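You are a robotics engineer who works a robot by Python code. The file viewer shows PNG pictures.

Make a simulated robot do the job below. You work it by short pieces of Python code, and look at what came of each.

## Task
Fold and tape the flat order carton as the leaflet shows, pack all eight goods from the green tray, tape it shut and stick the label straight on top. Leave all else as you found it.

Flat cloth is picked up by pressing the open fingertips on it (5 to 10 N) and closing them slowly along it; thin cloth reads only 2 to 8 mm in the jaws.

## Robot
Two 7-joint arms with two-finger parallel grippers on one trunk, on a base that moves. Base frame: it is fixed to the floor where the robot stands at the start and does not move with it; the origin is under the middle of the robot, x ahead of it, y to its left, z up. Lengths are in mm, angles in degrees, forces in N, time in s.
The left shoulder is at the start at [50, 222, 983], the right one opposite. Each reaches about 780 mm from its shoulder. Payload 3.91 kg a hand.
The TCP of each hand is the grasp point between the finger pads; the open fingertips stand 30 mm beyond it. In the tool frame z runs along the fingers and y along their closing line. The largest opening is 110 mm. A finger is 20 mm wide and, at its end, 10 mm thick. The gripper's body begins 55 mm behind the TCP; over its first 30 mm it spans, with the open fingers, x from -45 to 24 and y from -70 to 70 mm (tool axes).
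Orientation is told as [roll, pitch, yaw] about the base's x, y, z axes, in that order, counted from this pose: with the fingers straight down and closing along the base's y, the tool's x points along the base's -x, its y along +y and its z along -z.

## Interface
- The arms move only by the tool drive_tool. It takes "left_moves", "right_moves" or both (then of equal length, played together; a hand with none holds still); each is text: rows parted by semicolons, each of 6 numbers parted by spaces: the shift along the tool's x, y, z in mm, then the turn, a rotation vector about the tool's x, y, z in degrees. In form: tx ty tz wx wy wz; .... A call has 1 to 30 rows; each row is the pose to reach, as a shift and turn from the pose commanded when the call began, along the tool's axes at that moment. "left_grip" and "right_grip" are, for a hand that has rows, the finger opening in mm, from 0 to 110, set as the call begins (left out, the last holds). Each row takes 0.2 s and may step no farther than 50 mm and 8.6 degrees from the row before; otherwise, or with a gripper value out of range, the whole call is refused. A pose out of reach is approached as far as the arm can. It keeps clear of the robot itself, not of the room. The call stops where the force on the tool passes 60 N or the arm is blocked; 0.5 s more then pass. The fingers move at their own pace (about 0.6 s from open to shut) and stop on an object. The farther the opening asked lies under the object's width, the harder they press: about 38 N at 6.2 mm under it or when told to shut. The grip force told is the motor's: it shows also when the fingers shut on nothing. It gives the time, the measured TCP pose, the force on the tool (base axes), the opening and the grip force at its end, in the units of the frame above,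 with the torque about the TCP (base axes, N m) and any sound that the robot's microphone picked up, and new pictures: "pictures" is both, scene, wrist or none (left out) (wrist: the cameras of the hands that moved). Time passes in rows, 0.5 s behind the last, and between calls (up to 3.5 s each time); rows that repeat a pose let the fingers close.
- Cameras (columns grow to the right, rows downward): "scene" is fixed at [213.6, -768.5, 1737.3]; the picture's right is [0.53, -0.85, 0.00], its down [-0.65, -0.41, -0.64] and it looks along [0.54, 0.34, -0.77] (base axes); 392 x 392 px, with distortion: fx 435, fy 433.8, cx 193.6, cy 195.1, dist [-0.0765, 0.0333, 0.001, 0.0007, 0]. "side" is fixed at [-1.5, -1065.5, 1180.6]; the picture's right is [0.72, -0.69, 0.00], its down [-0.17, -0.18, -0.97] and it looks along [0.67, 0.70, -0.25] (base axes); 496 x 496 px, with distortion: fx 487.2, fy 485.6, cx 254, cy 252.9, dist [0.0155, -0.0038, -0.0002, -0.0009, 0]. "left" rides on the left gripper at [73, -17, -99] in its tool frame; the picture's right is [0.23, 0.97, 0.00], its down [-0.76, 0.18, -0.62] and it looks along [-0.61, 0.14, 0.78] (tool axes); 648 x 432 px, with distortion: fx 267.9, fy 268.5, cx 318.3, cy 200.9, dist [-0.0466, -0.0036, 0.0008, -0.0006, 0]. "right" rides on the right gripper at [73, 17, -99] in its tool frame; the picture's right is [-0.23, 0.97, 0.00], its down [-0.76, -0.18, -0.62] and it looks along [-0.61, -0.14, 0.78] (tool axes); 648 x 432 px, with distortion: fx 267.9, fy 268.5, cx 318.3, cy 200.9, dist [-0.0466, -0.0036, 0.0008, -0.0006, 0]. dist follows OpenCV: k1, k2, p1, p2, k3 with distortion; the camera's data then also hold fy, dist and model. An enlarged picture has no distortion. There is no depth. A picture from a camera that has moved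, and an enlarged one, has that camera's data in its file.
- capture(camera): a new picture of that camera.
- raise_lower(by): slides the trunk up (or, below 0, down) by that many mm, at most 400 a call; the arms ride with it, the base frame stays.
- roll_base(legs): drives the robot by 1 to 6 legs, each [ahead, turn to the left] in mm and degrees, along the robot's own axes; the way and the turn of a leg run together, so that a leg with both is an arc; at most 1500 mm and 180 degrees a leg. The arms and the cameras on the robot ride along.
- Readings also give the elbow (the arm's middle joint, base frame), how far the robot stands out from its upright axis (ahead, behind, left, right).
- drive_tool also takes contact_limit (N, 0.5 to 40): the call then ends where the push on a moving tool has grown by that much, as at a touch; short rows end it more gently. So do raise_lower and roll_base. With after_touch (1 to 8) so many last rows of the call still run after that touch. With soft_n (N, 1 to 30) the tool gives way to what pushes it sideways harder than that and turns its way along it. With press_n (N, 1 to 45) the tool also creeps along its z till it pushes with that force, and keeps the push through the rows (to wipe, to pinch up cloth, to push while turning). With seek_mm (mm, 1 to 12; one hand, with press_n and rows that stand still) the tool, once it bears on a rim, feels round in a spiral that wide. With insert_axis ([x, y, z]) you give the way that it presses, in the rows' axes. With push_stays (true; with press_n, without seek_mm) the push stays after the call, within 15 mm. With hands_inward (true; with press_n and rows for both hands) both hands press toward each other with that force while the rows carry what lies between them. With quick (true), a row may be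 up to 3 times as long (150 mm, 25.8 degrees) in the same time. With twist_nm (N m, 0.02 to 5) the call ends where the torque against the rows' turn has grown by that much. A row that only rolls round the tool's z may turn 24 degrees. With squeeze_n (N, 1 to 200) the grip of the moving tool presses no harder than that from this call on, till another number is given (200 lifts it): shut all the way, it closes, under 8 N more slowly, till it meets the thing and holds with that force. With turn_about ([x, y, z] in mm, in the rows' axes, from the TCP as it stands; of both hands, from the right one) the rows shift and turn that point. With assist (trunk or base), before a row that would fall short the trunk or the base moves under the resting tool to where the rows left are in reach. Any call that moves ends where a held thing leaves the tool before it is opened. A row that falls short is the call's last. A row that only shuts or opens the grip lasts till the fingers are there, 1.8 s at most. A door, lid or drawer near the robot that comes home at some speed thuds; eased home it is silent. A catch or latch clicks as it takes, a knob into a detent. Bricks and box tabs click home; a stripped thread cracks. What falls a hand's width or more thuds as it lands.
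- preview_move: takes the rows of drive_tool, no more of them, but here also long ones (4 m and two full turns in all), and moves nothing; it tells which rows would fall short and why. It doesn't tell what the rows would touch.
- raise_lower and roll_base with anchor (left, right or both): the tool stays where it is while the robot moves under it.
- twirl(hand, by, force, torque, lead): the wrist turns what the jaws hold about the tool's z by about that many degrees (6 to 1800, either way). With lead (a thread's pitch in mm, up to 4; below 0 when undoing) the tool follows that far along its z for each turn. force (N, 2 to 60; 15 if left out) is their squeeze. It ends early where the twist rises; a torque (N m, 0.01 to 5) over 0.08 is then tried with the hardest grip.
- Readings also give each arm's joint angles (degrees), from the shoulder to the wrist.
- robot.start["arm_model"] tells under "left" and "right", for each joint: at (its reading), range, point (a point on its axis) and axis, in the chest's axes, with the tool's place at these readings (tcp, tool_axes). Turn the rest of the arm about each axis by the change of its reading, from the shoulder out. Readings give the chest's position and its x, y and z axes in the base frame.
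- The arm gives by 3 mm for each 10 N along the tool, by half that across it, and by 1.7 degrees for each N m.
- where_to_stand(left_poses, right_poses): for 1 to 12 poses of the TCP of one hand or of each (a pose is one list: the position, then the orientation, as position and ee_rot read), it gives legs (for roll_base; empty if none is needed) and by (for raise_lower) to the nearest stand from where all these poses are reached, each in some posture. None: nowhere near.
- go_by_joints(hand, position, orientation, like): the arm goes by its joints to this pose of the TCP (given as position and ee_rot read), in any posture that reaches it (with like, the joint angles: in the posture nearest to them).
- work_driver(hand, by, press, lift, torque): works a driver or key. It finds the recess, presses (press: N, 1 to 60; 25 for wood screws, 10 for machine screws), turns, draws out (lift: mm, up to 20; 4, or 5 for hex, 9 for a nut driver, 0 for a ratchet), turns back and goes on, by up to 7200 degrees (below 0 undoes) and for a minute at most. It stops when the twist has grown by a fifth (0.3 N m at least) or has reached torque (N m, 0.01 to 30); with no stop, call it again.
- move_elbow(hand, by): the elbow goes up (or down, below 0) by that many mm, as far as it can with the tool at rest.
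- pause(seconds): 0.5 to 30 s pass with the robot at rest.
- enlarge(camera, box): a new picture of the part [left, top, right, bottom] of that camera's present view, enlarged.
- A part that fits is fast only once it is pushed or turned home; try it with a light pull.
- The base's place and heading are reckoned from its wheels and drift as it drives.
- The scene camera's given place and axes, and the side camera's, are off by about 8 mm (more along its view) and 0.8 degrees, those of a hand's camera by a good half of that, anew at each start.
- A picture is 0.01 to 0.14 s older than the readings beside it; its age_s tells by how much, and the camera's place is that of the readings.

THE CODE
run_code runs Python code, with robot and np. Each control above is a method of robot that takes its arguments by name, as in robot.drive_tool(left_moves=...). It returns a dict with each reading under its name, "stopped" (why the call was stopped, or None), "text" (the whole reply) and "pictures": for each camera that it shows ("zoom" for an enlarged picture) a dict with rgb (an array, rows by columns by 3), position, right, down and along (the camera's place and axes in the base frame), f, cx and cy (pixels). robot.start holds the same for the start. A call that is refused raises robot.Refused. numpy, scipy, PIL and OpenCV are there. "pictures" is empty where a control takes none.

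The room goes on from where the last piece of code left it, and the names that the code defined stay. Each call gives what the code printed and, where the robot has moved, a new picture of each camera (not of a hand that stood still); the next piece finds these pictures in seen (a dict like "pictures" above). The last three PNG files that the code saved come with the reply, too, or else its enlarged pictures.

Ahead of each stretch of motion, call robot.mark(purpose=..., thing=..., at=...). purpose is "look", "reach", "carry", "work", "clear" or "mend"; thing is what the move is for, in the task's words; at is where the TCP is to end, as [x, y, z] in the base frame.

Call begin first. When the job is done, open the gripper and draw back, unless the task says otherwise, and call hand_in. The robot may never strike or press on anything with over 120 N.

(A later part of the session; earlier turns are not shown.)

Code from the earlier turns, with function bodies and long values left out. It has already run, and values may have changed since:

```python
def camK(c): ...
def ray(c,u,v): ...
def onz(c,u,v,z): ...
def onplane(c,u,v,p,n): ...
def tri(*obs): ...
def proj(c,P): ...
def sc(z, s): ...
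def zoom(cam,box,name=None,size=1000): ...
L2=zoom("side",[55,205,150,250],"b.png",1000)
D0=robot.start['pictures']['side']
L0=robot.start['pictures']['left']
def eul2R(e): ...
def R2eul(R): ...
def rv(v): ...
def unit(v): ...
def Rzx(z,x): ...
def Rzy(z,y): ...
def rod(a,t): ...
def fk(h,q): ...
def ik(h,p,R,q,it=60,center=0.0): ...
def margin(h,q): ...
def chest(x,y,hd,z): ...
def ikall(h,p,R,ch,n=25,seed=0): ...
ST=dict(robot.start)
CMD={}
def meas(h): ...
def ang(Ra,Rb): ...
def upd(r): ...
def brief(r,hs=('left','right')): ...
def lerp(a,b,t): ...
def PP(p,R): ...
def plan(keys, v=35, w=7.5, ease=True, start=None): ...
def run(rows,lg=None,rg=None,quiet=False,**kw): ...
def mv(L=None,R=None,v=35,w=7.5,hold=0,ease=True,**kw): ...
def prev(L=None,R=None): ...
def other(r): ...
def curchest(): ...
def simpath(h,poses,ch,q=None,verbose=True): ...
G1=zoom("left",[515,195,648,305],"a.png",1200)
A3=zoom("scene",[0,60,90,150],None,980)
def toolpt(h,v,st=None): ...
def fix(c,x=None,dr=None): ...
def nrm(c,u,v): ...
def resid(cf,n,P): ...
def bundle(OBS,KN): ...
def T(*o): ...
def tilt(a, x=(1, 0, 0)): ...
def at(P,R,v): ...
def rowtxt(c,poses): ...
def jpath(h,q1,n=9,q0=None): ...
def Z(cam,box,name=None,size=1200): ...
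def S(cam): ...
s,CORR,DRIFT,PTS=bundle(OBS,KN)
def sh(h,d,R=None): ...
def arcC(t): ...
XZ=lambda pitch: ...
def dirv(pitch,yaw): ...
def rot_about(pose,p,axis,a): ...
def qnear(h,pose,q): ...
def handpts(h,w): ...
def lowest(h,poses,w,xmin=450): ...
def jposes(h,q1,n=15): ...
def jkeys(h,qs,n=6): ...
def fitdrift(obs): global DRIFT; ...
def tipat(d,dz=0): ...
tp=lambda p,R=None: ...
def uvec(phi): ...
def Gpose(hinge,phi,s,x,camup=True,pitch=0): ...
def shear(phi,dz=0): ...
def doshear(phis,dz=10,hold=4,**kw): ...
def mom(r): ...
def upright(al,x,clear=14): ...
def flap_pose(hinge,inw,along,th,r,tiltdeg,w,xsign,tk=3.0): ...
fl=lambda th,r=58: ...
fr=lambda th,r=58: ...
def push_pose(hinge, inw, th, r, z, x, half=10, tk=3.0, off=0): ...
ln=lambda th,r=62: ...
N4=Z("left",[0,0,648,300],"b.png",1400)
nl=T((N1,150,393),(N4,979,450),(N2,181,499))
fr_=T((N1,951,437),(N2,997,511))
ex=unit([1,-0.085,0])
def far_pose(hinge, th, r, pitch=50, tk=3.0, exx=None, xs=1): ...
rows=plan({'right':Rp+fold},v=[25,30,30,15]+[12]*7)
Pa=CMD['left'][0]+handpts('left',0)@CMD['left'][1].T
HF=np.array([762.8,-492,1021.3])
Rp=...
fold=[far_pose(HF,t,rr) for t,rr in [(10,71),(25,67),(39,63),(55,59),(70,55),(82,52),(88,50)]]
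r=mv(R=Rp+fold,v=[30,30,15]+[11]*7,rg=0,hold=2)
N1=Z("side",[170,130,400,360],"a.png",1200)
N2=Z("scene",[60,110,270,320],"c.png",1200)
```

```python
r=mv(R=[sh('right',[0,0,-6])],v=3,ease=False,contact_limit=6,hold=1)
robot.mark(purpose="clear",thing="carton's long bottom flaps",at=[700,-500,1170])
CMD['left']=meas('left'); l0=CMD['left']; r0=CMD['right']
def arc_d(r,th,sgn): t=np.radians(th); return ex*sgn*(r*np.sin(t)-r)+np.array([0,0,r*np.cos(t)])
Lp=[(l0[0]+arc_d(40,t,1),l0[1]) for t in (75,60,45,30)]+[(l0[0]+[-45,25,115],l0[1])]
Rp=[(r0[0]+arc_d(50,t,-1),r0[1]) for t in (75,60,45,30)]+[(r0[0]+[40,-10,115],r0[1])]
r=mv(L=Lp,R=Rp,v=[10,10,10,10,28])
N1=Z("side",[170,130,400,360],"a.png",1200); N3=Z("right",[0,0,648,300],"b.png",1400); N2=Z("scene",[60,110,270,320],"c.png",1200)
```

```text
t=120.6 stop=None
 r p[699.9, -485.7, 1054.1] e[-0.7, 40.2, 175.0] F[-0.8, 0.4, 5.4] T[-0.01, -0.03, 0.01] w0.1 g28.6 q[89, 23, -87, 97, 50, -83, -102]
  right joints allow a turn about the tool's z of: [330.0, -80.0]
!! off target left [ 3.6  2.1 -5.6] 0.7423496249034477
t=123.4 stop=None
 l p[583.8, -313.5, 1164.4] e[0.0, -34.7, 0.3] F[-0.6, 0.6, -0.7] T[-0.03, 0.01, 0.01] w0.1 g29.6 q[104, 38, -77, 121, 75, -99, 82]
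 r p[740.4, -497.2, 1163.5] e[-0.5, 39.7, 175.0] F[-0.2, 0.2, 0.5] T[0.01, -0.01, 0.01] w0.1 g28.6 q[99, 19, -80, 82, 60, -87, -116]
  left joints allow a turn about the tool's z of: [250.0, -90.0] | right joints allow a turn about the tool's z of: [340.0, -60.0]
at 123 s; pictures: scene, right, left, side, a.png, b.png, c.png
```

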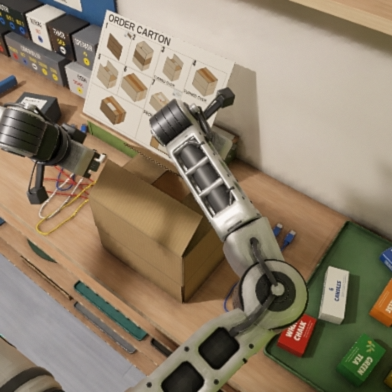

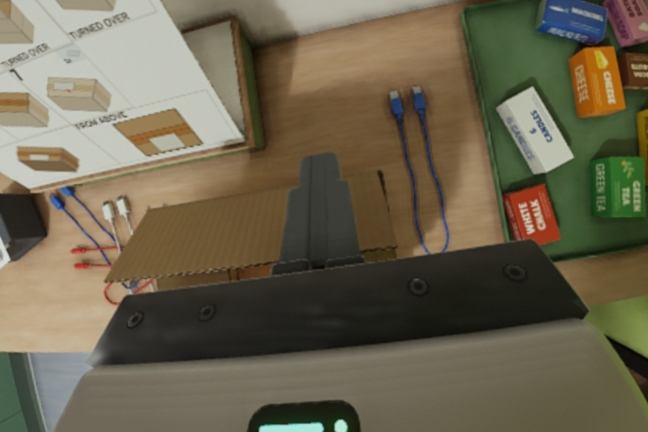

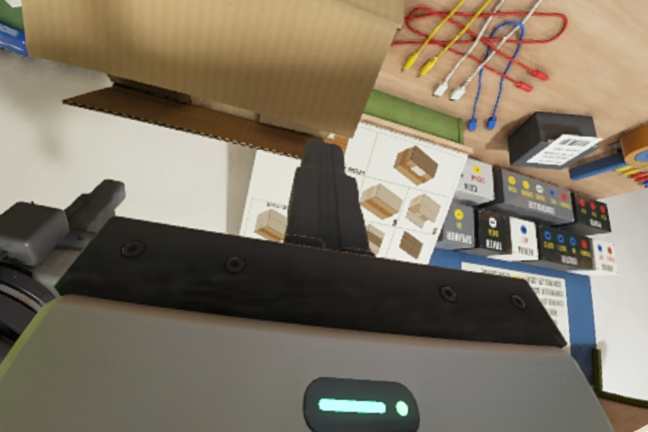

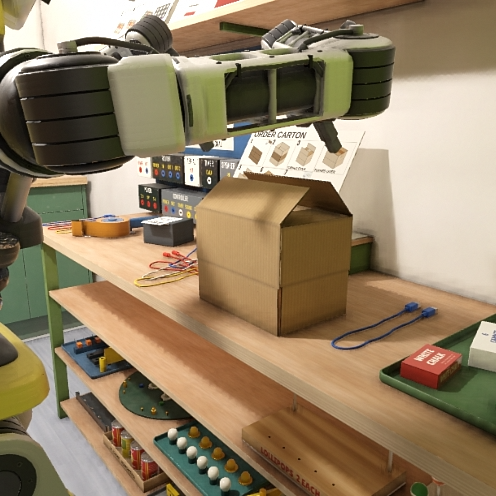

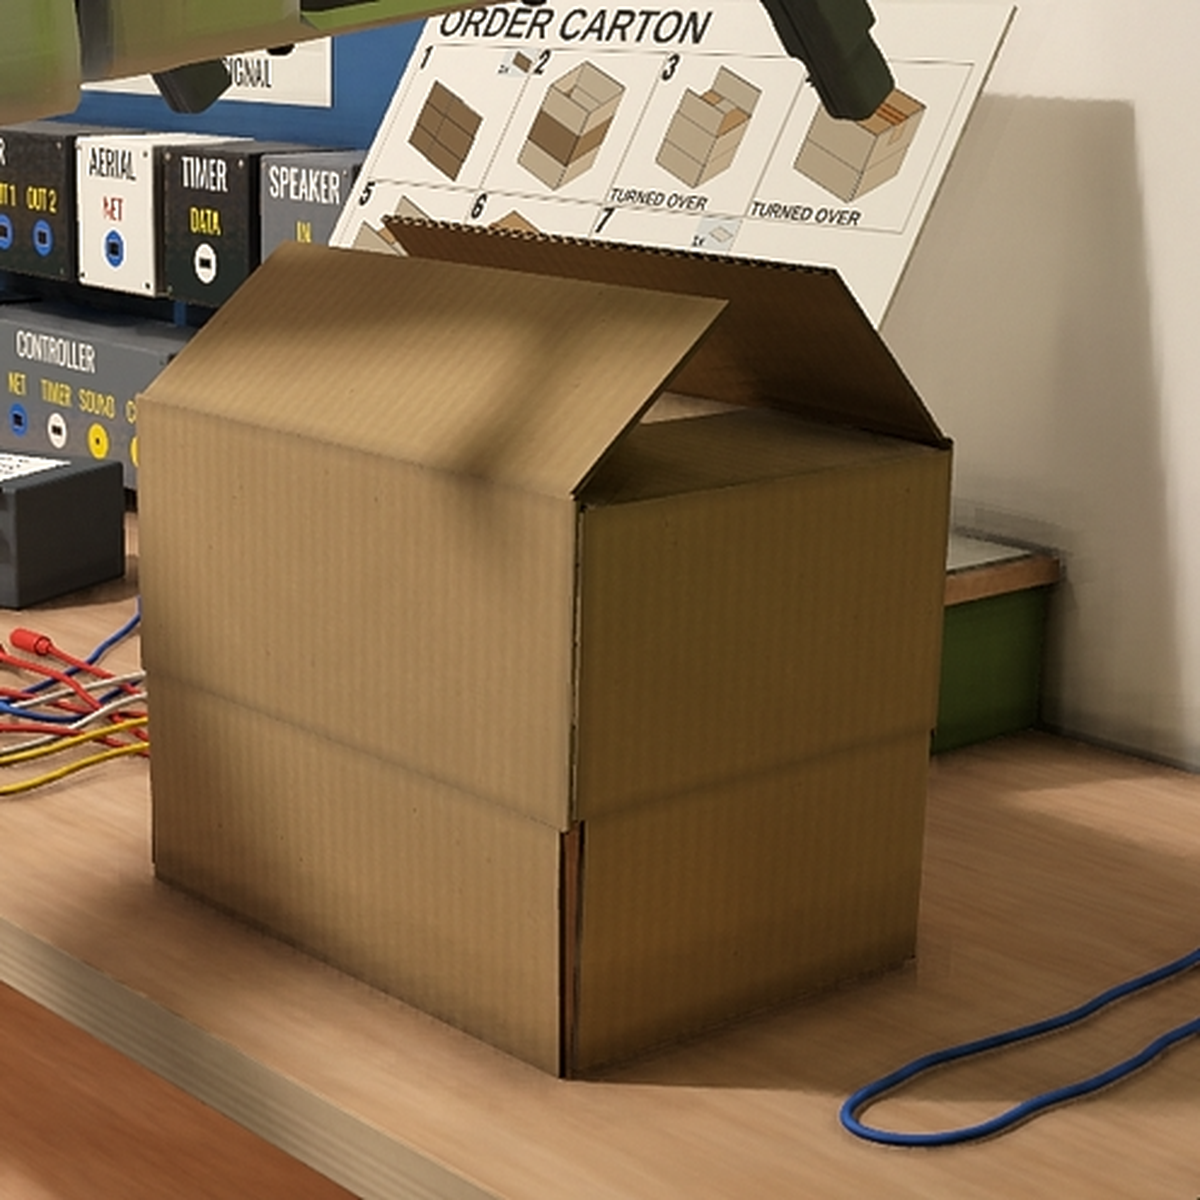

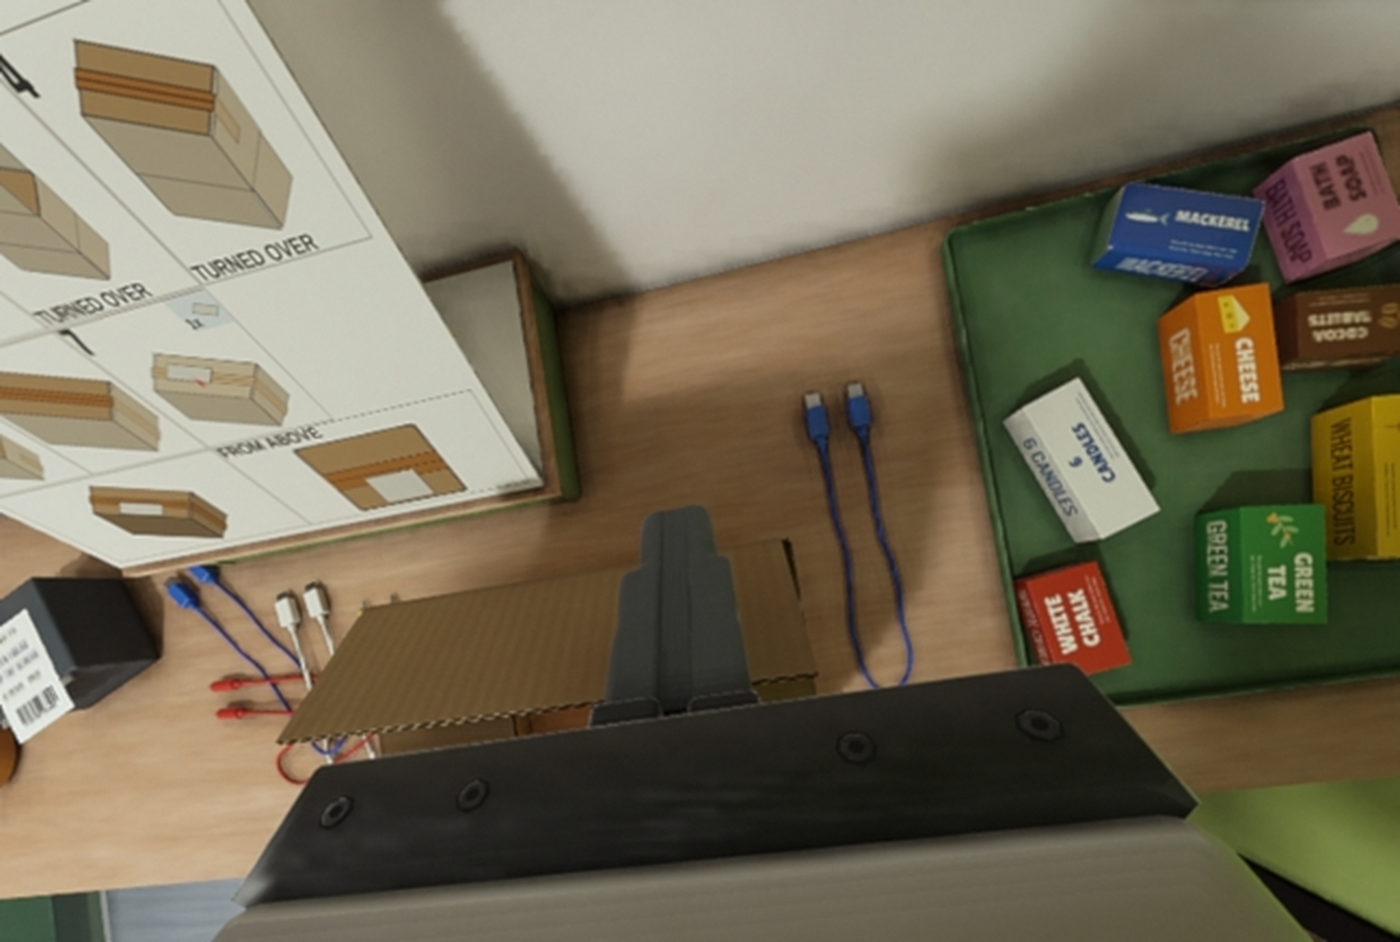

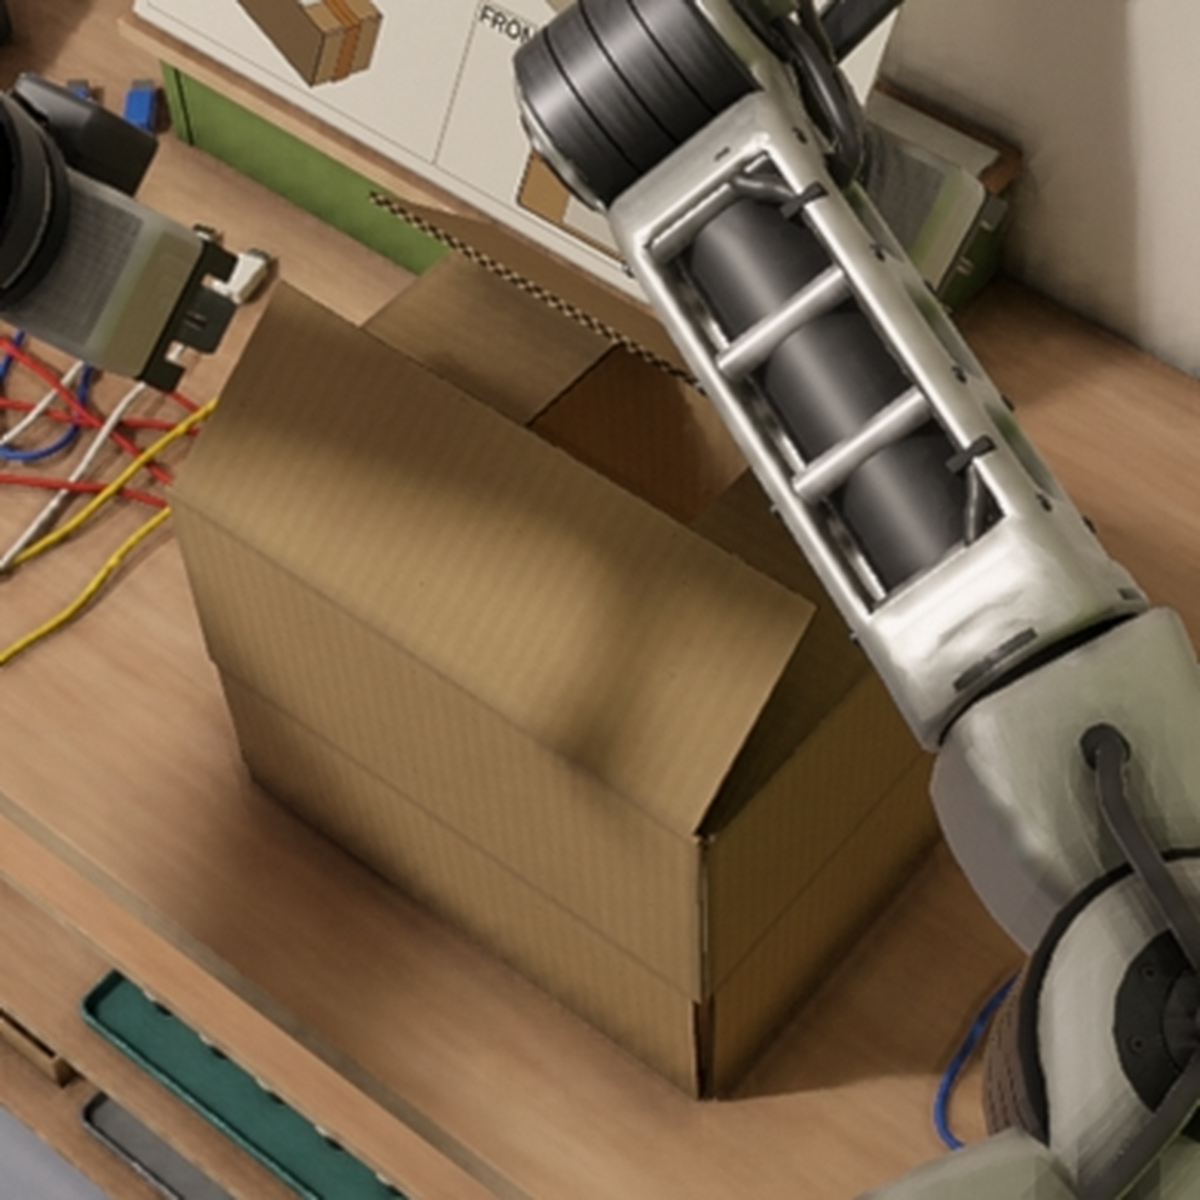

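```python
print('hub',T((G1,1062,360),(L2,605,412)))
print('handle end',T((A3,137,170),(G1,612,620)),T((A3,193,258),(G1,535,560)))
P1=Z("right",[490,0,648,250],"a.png",1300); P2=Z("right",[510,0,648,110],"b.png",1300); P3=Z("left",[540,100,648,220],"c.png",1200)
```

```text
hub (array([776.8, 414.7, 874.8]), [0.5, 0.5])
handle end (array([969.5, 435.4, 857.6]), [0.6, 0.6]) (array([967.8, 419.5, 830.3]), [0.8, 0.8])
at 123 s; pictures: a.png, b.png, c.png
```

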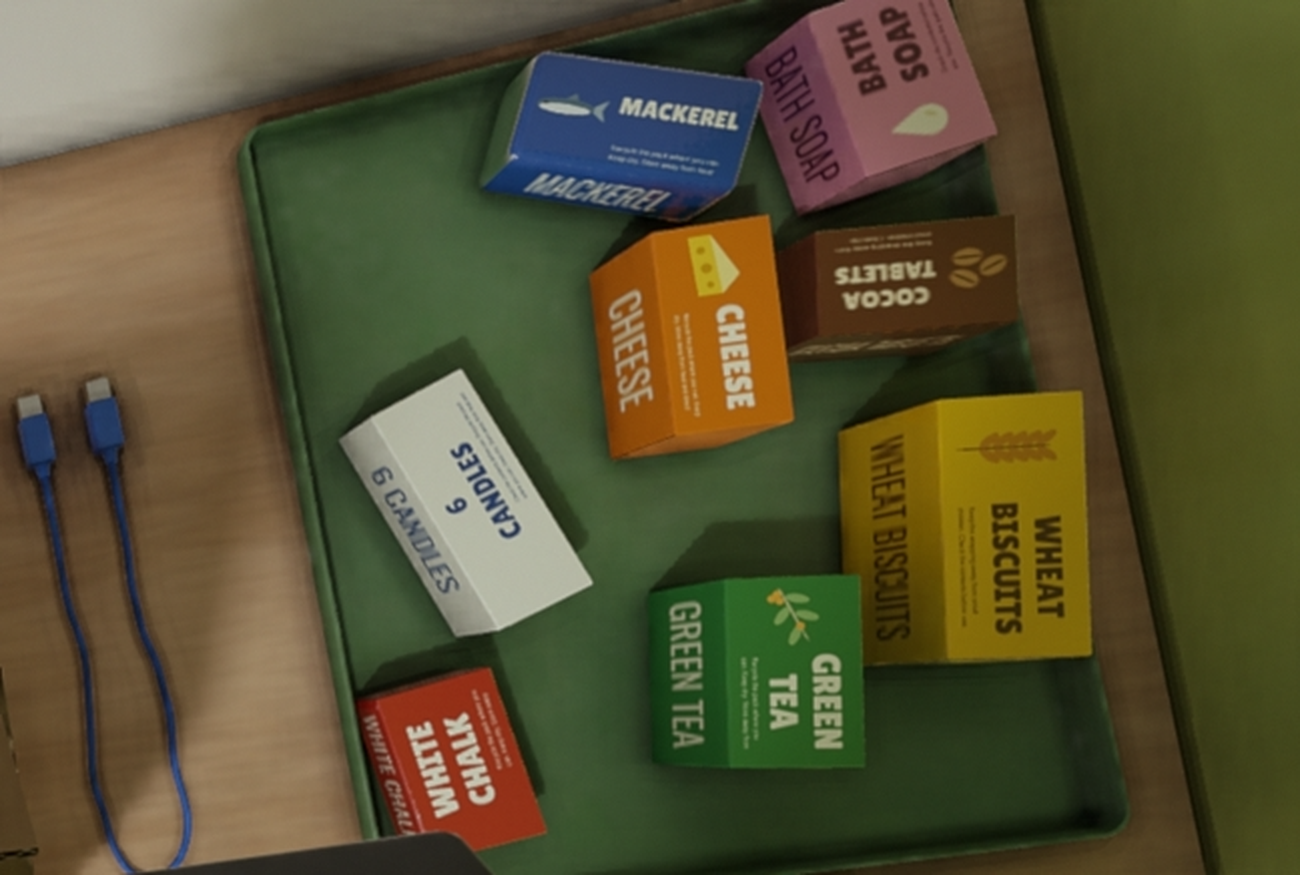

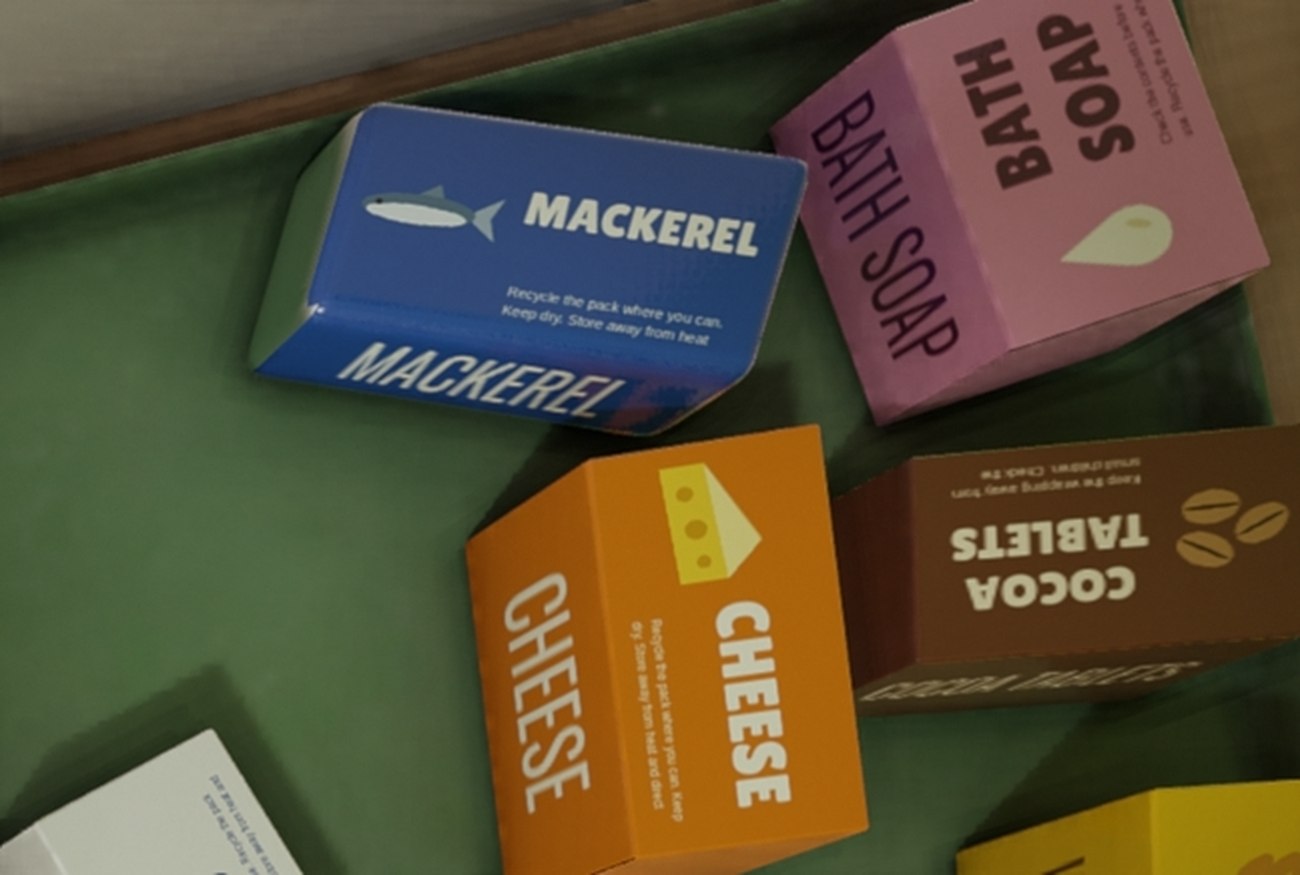

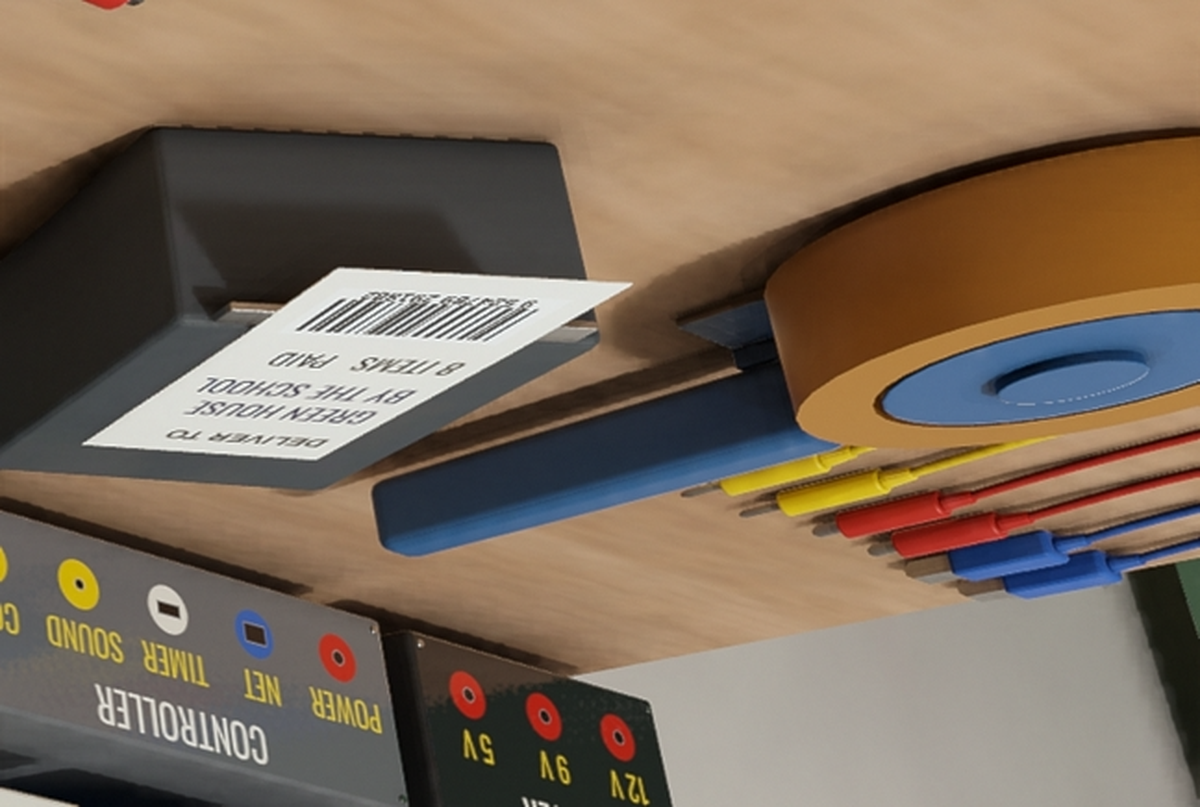

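```python
L0['cam']='left'
print('cabinet foot',onz(fix(L0),575,205,0),onz(fix(L0),645,148,0),onz(fix(D0),5,340,0),onz(fix(D0),45,332,0))
print(ST['right_elbow'],ST['left_elbow'])
robot.mark(purpose="reach",thing="tape gun",at=[860,450,850])
r=other(robot.roll_base(legs=[[0,86],[660,0]]))
```

```text
cabinet foot [ 902.4 1573.8    0. ] [ 487.6 1673.7    0. ] [ 769.3 1719.     0. ] [ 973.8 1675.     0. ]
[473.1, -729.2, 1238.5] [449.5, -32.3, 1253.8]
t=131.0 stop=None
 l p[126.8, 680.4, 1162.7] e[0.1, -34.6, 87.2] F[0.1, 0.9, -0.3] T[0.01, -0.01, -0.04] w0.1 g29.6 q[104, 38, -78, 121, 76, -98, 82]
 r p[319.6, 827.2, 1163.6] e[-0.5, 39.6, -97.6] F[0.5, -0.1, -0.3] T[-0.01, -0.02, 0.01] w0.1 g28.3 q[100, 20, -81, 82, 62, -86, -116]
base [203.4, 241.5, 85.5] chest [205.9, 241.7, 1191.5] out [621.0, 293.0, 452.0, 370.0]
at 131 s; pictures: scene, right, left, side
```

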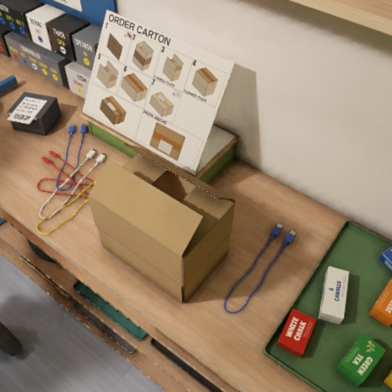

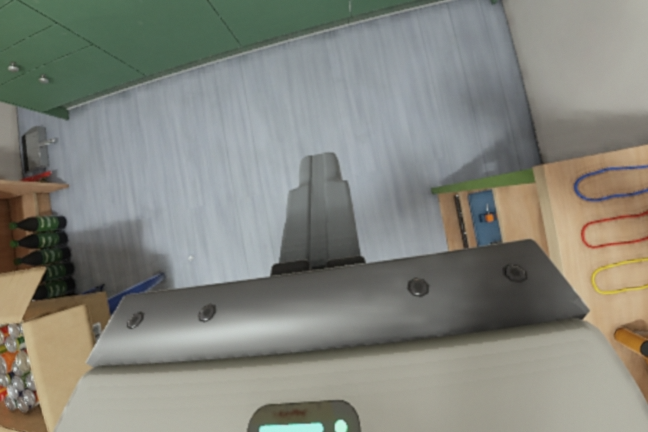

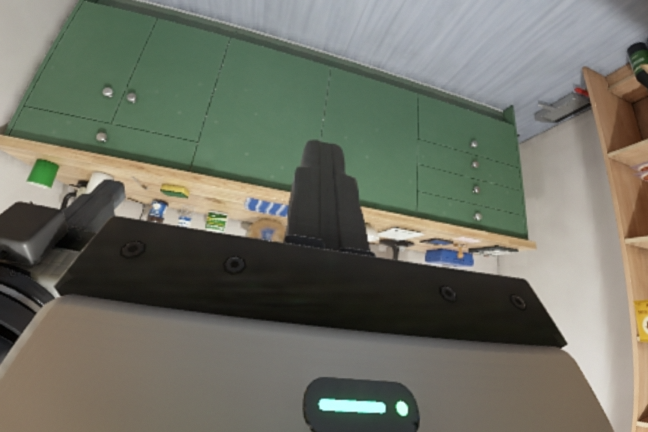

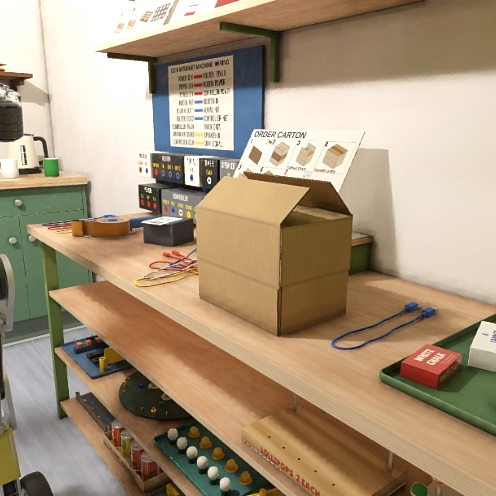

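```python
Rr=S('right'); print('things behind',onz(fix(Rr),163,275,0),onz(fix(Rr),95,340,0),onz(fix(Rr),105,292,300),onz(fix(Rr),68,185,0))
gl_look=PP([735,445,1075],[0,0,-4])
o=ikall('right',*gl_look,curchest(),n=14)
for m,q,e in o: print(m,q.round(),e.round())
for m,q,e in ikall('right',[860,450,850],eul2R([0,0,-8]),curchest(),n=14): print('grip',m,q.round(),e.round())
```

```text
things behind [-752.   754.5    0. ] [-1310.7   501.6     0. ] [-803.3  768.6  300. ] [-1228.2  1413.      0. ]
22 [ 103.   -1.   85.  113. -104.  -90.  -24.] [ 471.  561. 1262.]
21 [ 68. 114. -61. 113. -79.  94. -89.] [ 702.  159. 1240.]
21 [ 36. 126. -47. 113. 115. -75.  85.] [ 674.  170. 1330.]
9 [ 97. 110. -81. 113. -86. 106. -87.] [ 710.  169. 1184.]
1 [-60.  70.  83. 113. -91. 114. -87.] [ 712.  182. 1148.]
grip 52 [  48.   95.  -84.   76.  -76.   56. -110.] [ 728.  247. 1198.]
grip 34 [ 69.  23. 103.  76. -72. -81.  -8.] [ 582.  511. 1091.]
grip 24 [ -19.   58.   33.   76. -122.   91. -116.] [ 685.  220. 1044.]
grip 21 [-45.  75.  30.  76.  84. -72.  71.] [ 718.  216. 1132.]
grip 19 [ -47.   76.   30.   76.  -95.   71. -109.] [ 719.  217. 1136.]
grip 14 [ -52.  122.  -33.   76.   -1.   33. -149.] [ 698.  382. 1269.]
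grip 2 [ -64.  132.  -39.   76. -149.  -37.   11.] [ 675.  431. 1261.]
grip 1 [163.  79. 146.  75. 121. -46.  64.] [ 727.  280. 1232.]
grip 1 [  39.   23.   77.   76.  146.  104. -171.] [577. 434. 986.]
at 131 s; pictures: none, as the robot has not moved
```

```python
ch=chest(204,241.5,57,1191)
for nm,pose in [('look',gl_look),('grip',PP([860,450,850],[0,0,-8]))]:
    for m,q,e in ikall('right',*pose,ch,n=12):
        if q[5]<0: print(nm,m,q.round(),e.round())
```

```text
look 8 [  83.   59.  -67.   93.   87. -107.   94.] [ 716.  170. 1180.]
grip 39 [ 67.  47. -78.  49.  81. -76.  67.] [ 699.  221. 1110.]
grip 31 [ 57.  43. -52.  49.  64. -84.  64.] [ 687.  222. 1077.]
grip 24 [  83.    1.  114.   49. -100.  -68.   15.] [ 597.  396. 1147.]
grip 23 [ 58.   3.  57.  49. -44. -92.  23.] [ 585.  361. 1045.]
grip 22 [ 70.  -1.  84.  49. -71. -81.  16.] [ 582.  390. 1090.]
at 131 s; pictures: none, as the robot has not moved
```

```python
r=other(robot.roll_base(legs=[[0,-28]]))
gl_look=PP([745,445,1040],[0,-8,-4])
ql=qnear('right',gl_look,[83,59,-67,93,87,-100,94])
ks=jkeys('right',[ql],n=6); ks[-1]=gl_look
print([k[0].round().tolist() for k in ks],lowest('right',ks,70))
rr=prev(R=ks)
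if 'every row' in rr['text']:
    robot.mark(purpose="reach",thing="tape gun",at=[860,450,850])
    r=mv(R=ks,v=40,w=8.4,rg=70)
    Q1=Z("right",[130,0,520,270],"a.png",1500)
```

```text
t=132.9 stop=None
 l p[339.8, 665.5, 1164.4] e[0.0, -34.7, 59.7] F[-0.6, 0.2, 1.1] T[0.01, -0.06, -0.03] w0.1 g29.9 q[104, 38, -78, 121, 76, -99, 82]
 r p[577.5, 708.7, 1163.8] e[-0.4, 39.7, -125.2] F[0.2, -0.1, 0.6] T[-0.02, 0.03, -0.01] w0.1 g28.4 q[100, 20, -81, 82, 62, -86, -116]
base [204.9, 237.4, 57.8] chest [205.6, 241.7, 1191.5] out [621.0, 293.0, 452.0, 370.0]
right [  81.   62.  -72.   99.   79. -102.   96.] 0.0 0.0 margin 13
[[620.0, 674.0, 1138.0], [656.0, 635.0, 1114.0], [687.0, 592.0, 1091.0], [712.0, 545.0, 1071.0], [731.0, 496.0, 1053.0], [745.0, 445.0, 1040.0]] [1094, 1066, 1046, 1031, 1020, 1009]
every row is in reach
t=139.3 stop=None
 r p[745.7, 443.5, 1038.3] e[0.0, -7.8, -4.0] F[0.5, 0.1, 0.4] T[0.01, 0.0, 0.0] w69.8 g0.1 q[72, 60, -59, 98, 75, -107, 95]
  right joints allow a turn about the tool's z of: [80.0, -260.0]
at 139 s; pictures: scene, right, left, side, a.png
```

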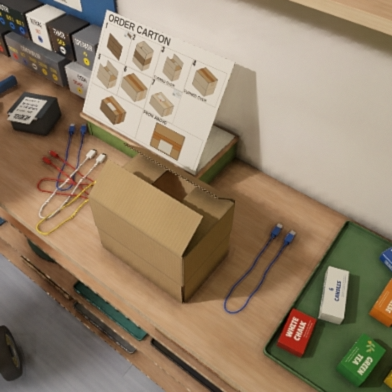

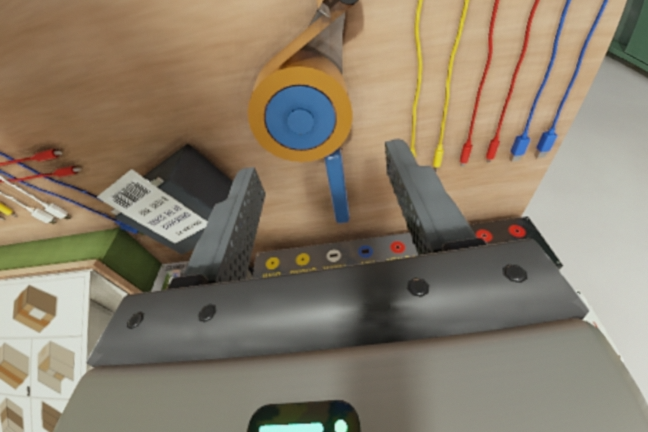

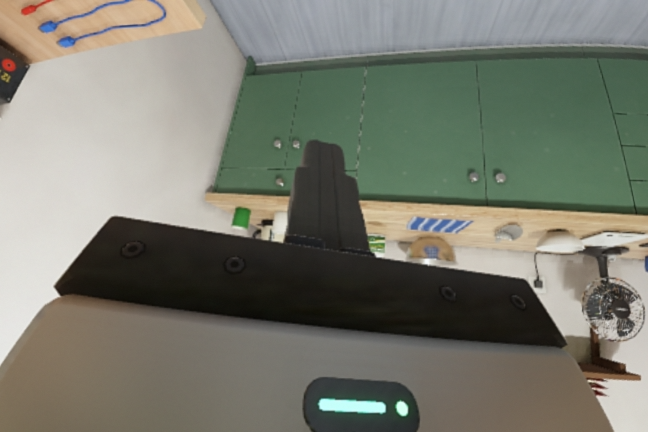

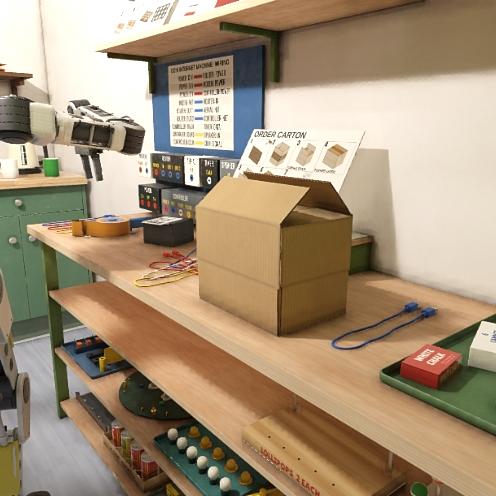

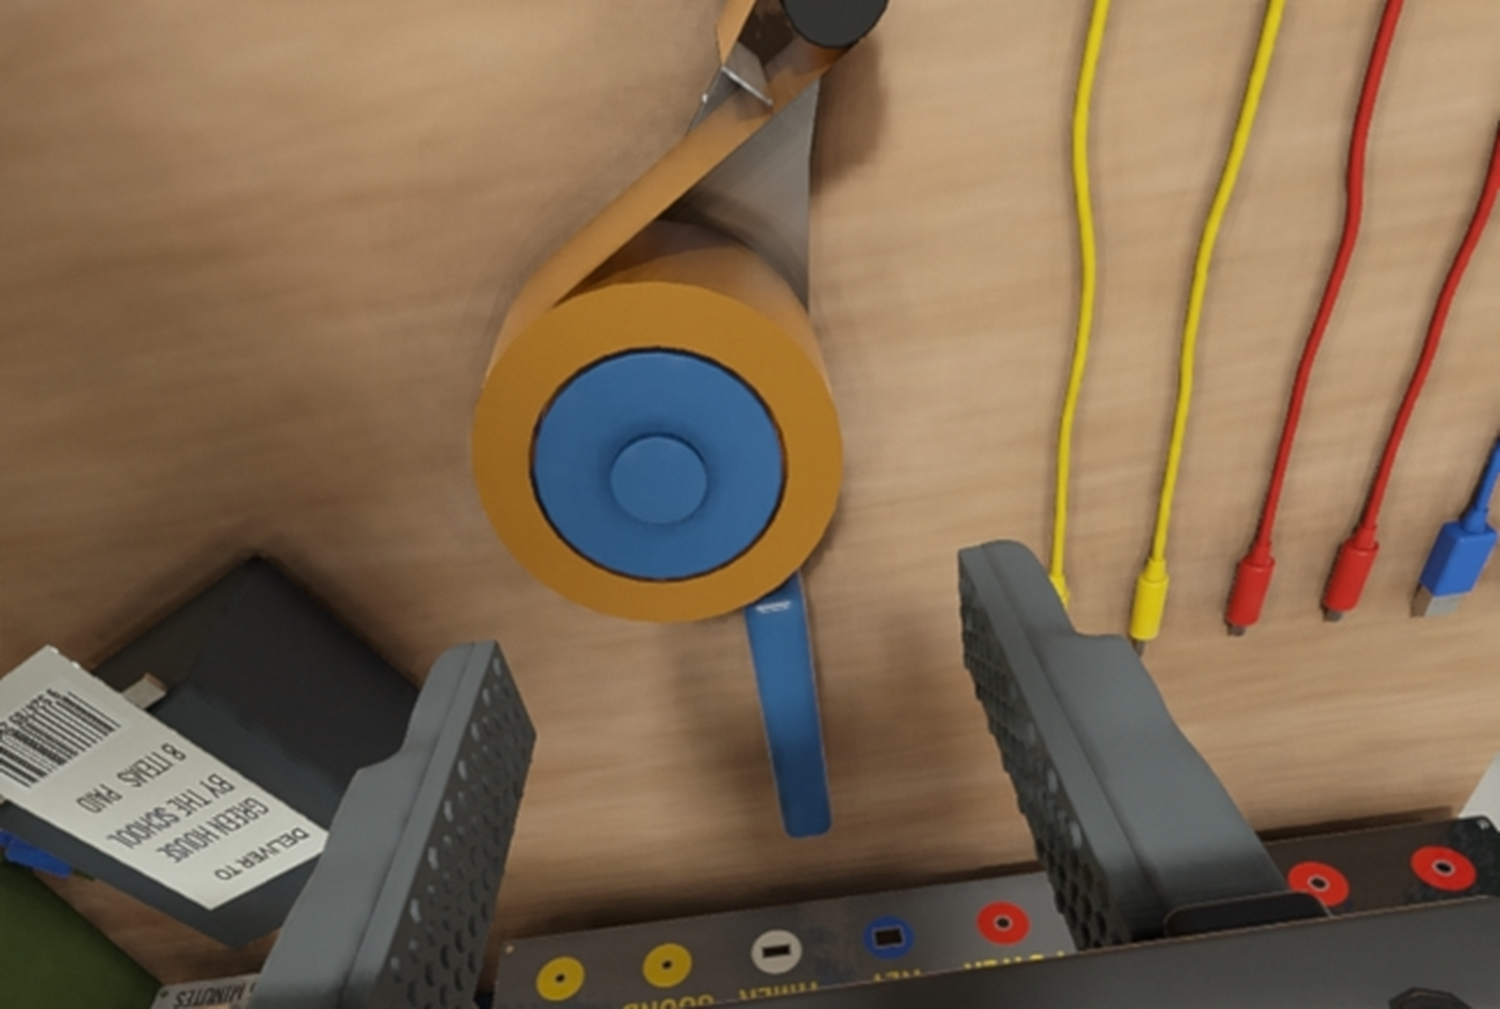

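```python
Q2=Z("right",[290,0,390,70],"a.png",1400); Q3=Z("side",[62,160,150,248],"b.png",1300); Q4=Z("right",[280,120,400,240],"c.png",1200); STQ=dict(ST)
```

```text
at 139 s; pictures: a.png, b.png, c.png
```

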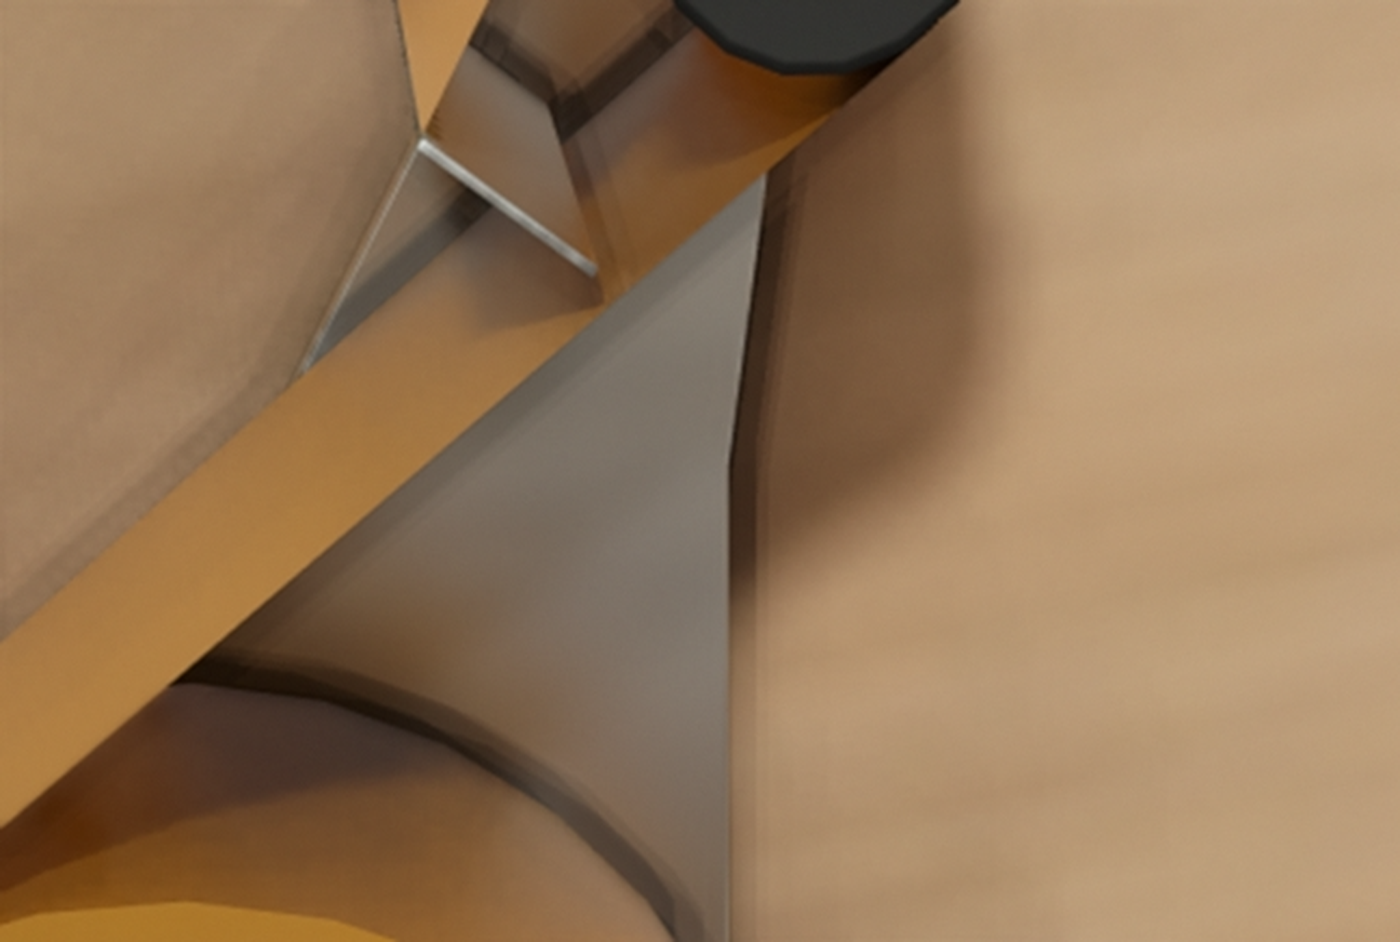

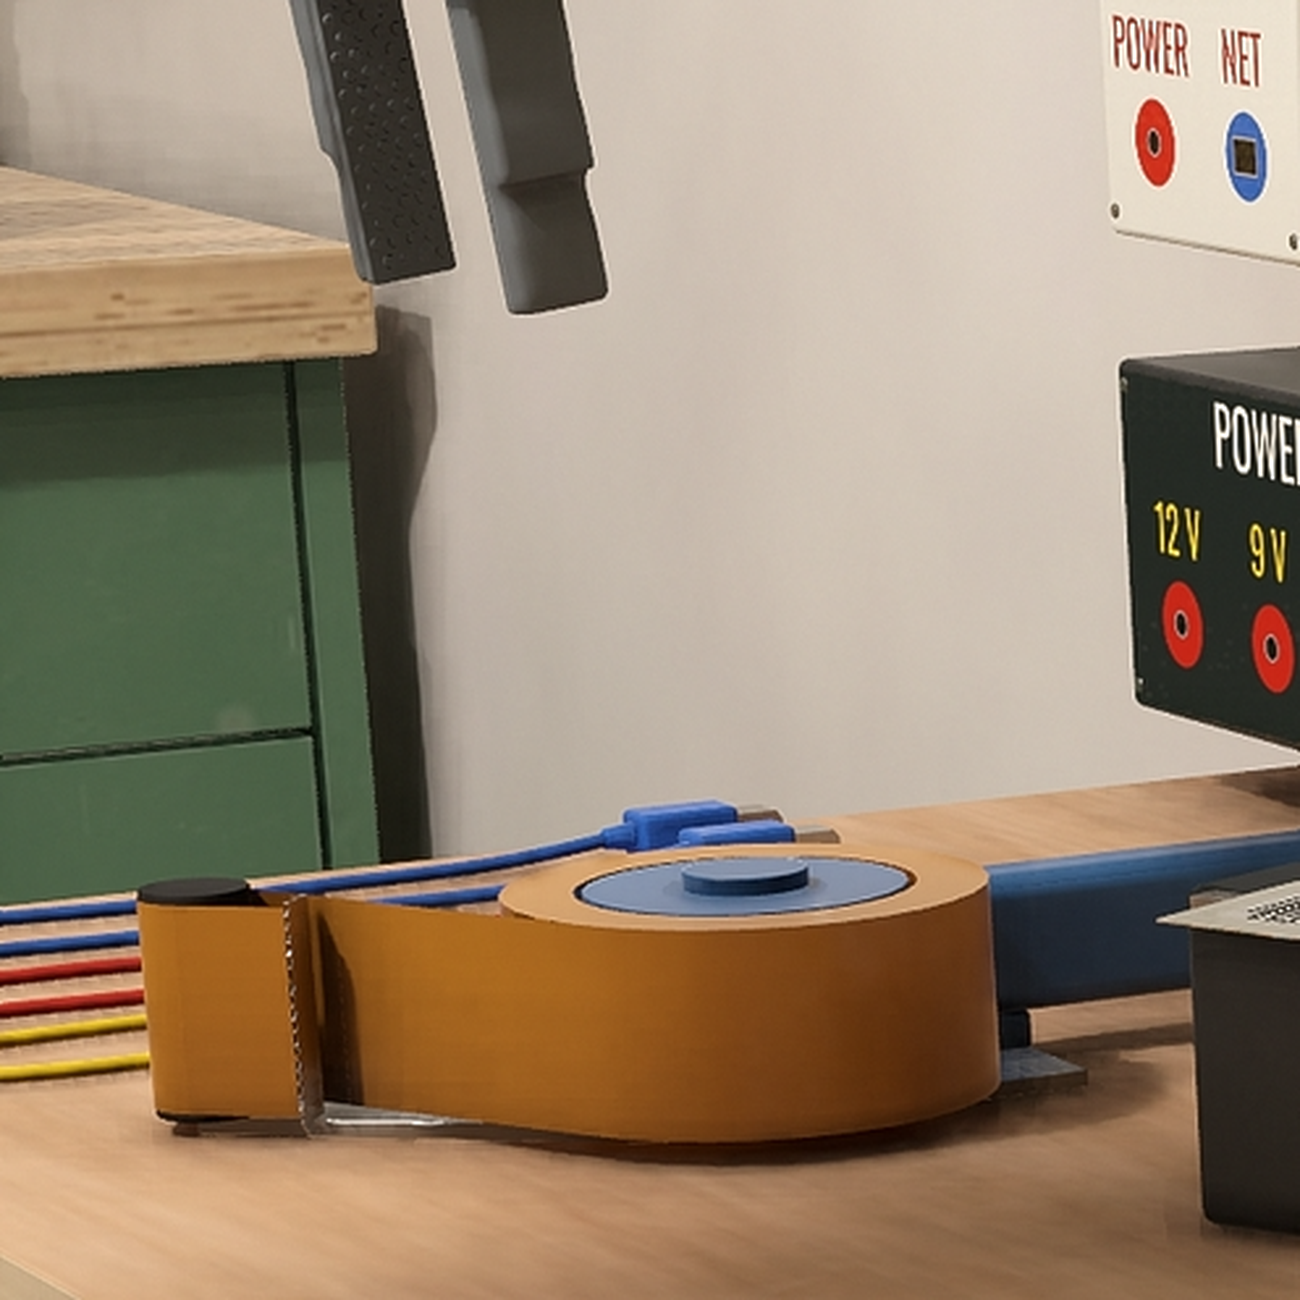

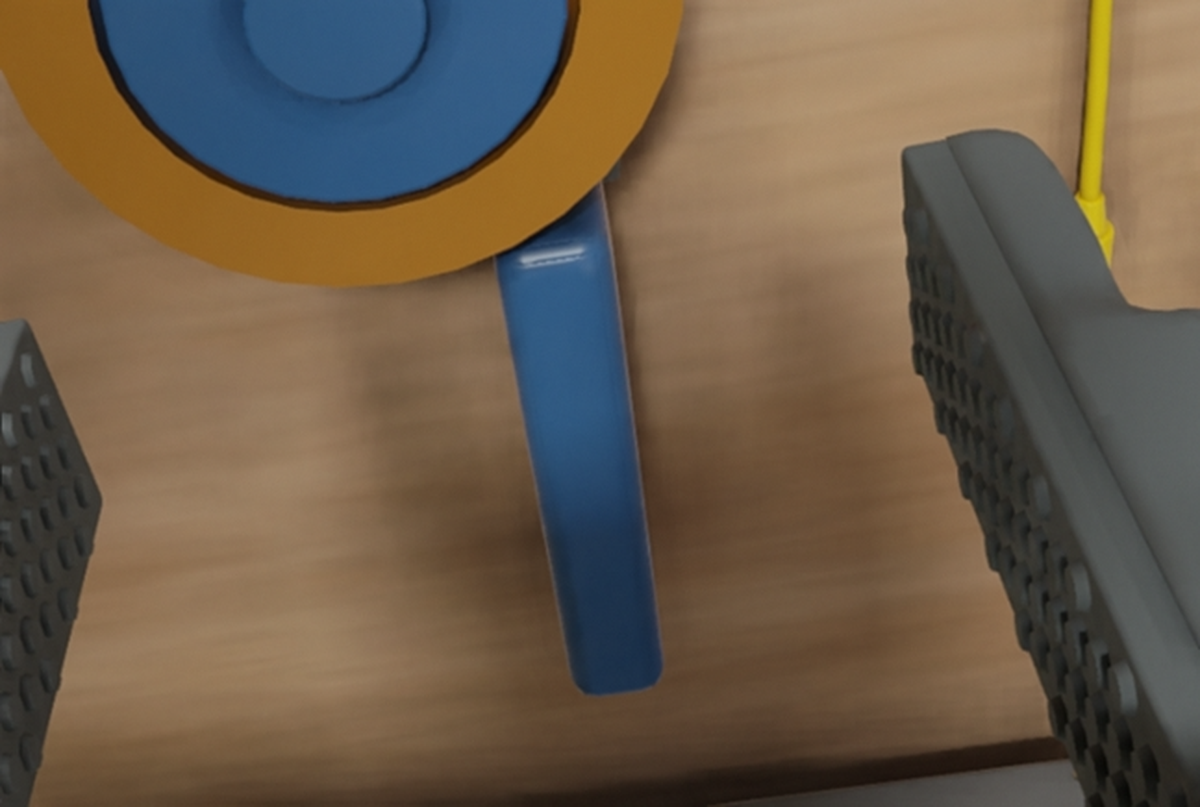

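```python
def circ(P):
    P=np.array(P)[:,:2]; A=np.c_[2*P,np.ones(len(P))]; s=np.linalg.lstsq(A,(P**2).sum(1),rcond=None)[0]; return s[:2],np.sqrt(s[2]+s[:2]@s[:2])
F1,F2,F4=fix(Q1),fix(Q2),fix(Q4)
zt_=871.5
roll=circ([onz(F1,u,v,zt_) for u,v in [(472,440),(655,282),(843,455),(670,622),(530,322),(790,330),(800,572),(528,570)]]); print('roll',roll)
rl=circ([onz(F2,u,v,873.5) for u,v in [(676,0),(722,47),(778,72),(843,72),(905,52),(958,0)]]); print('roller',rl)
print('hub',onz(F1,659,480,875))
bt=onz(F2,420,142,873); bb=onz(F2,597,272,873); print('blade tip',bt,'base',bb)
print('tape free end line',onz(F2,490,0,871.5),onz(F2,422,135,871.5))
print('tape span',onz(F2,830,115,871.5),onz(F2,0,828,871.5))
print('plate',[onz(F2,u,v,822) for u,v in[(767,175),(728,465),(728,940),(303,372)]])
hl=[onz(F4,u,v,858) for u,v in[(497,260),(572,675)]];hr=[onz(F4,u,v,858) for u,v in[(606,190),(612,255),(662,665)]];he=onz(F4,622,692,860);print('handle',hl,hr,he)
# heights from the side camera, on the vertical through the roller / roll
D=DRIFT.copy()
obs=[(Q3,372,283,toolpt('right',[10,35,30])),(Q3,455,267,toolpt('right',[-10,35,30])),(Q3,507,312,toolpt('right',[10,-35,30])),(Q3,745,870,onz(F1,659,480,875)),(Q3,195,888,np.r_[rl[0],873.5])]
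for c,u,v,P in obs: print(proj(fix(c),P)[0],(u,v))
```

```text
roll (array([792.5, 414.9]), np.float64(54.28875584010491))
roller (array([695.2, 486.1]), np.float64(11.661028202494899))
hub [791.8 414.5 875. ]
blade tip [703. 459. 873.] base [712.5 467.9 873. ]
tape free end line [697.6 464.9 871.5] [702.9 459.2 871.5]
tape span [709.  483.7 871.5] [732.9 419.9 871.5]
plate [array([721. , 482.7, 822. ]), array([738.6, 476. , 822. ]), array([773.6, 468.6, 822. ]), array([723.3, 445.7, 822. ])]
handle [array([856.8, 424.1, 858. ]), array([977.2, 410.2, 858. ])] [array([847.7, 446.6, 858. ]), array([862. , 444.6, 858. ]), array([980.3, 430.9, 858. ])] [984.5 420.3 860. ]
[422.8 275.7] (372, 283)
[506.4 258.2] (455, 267)
[551.4 302.9] (507, 312)
[802.4 864.1] (745, 870)
[258.  880.2] (195, 888)
at 139 s; pictures: none, as the robot has not moved
```

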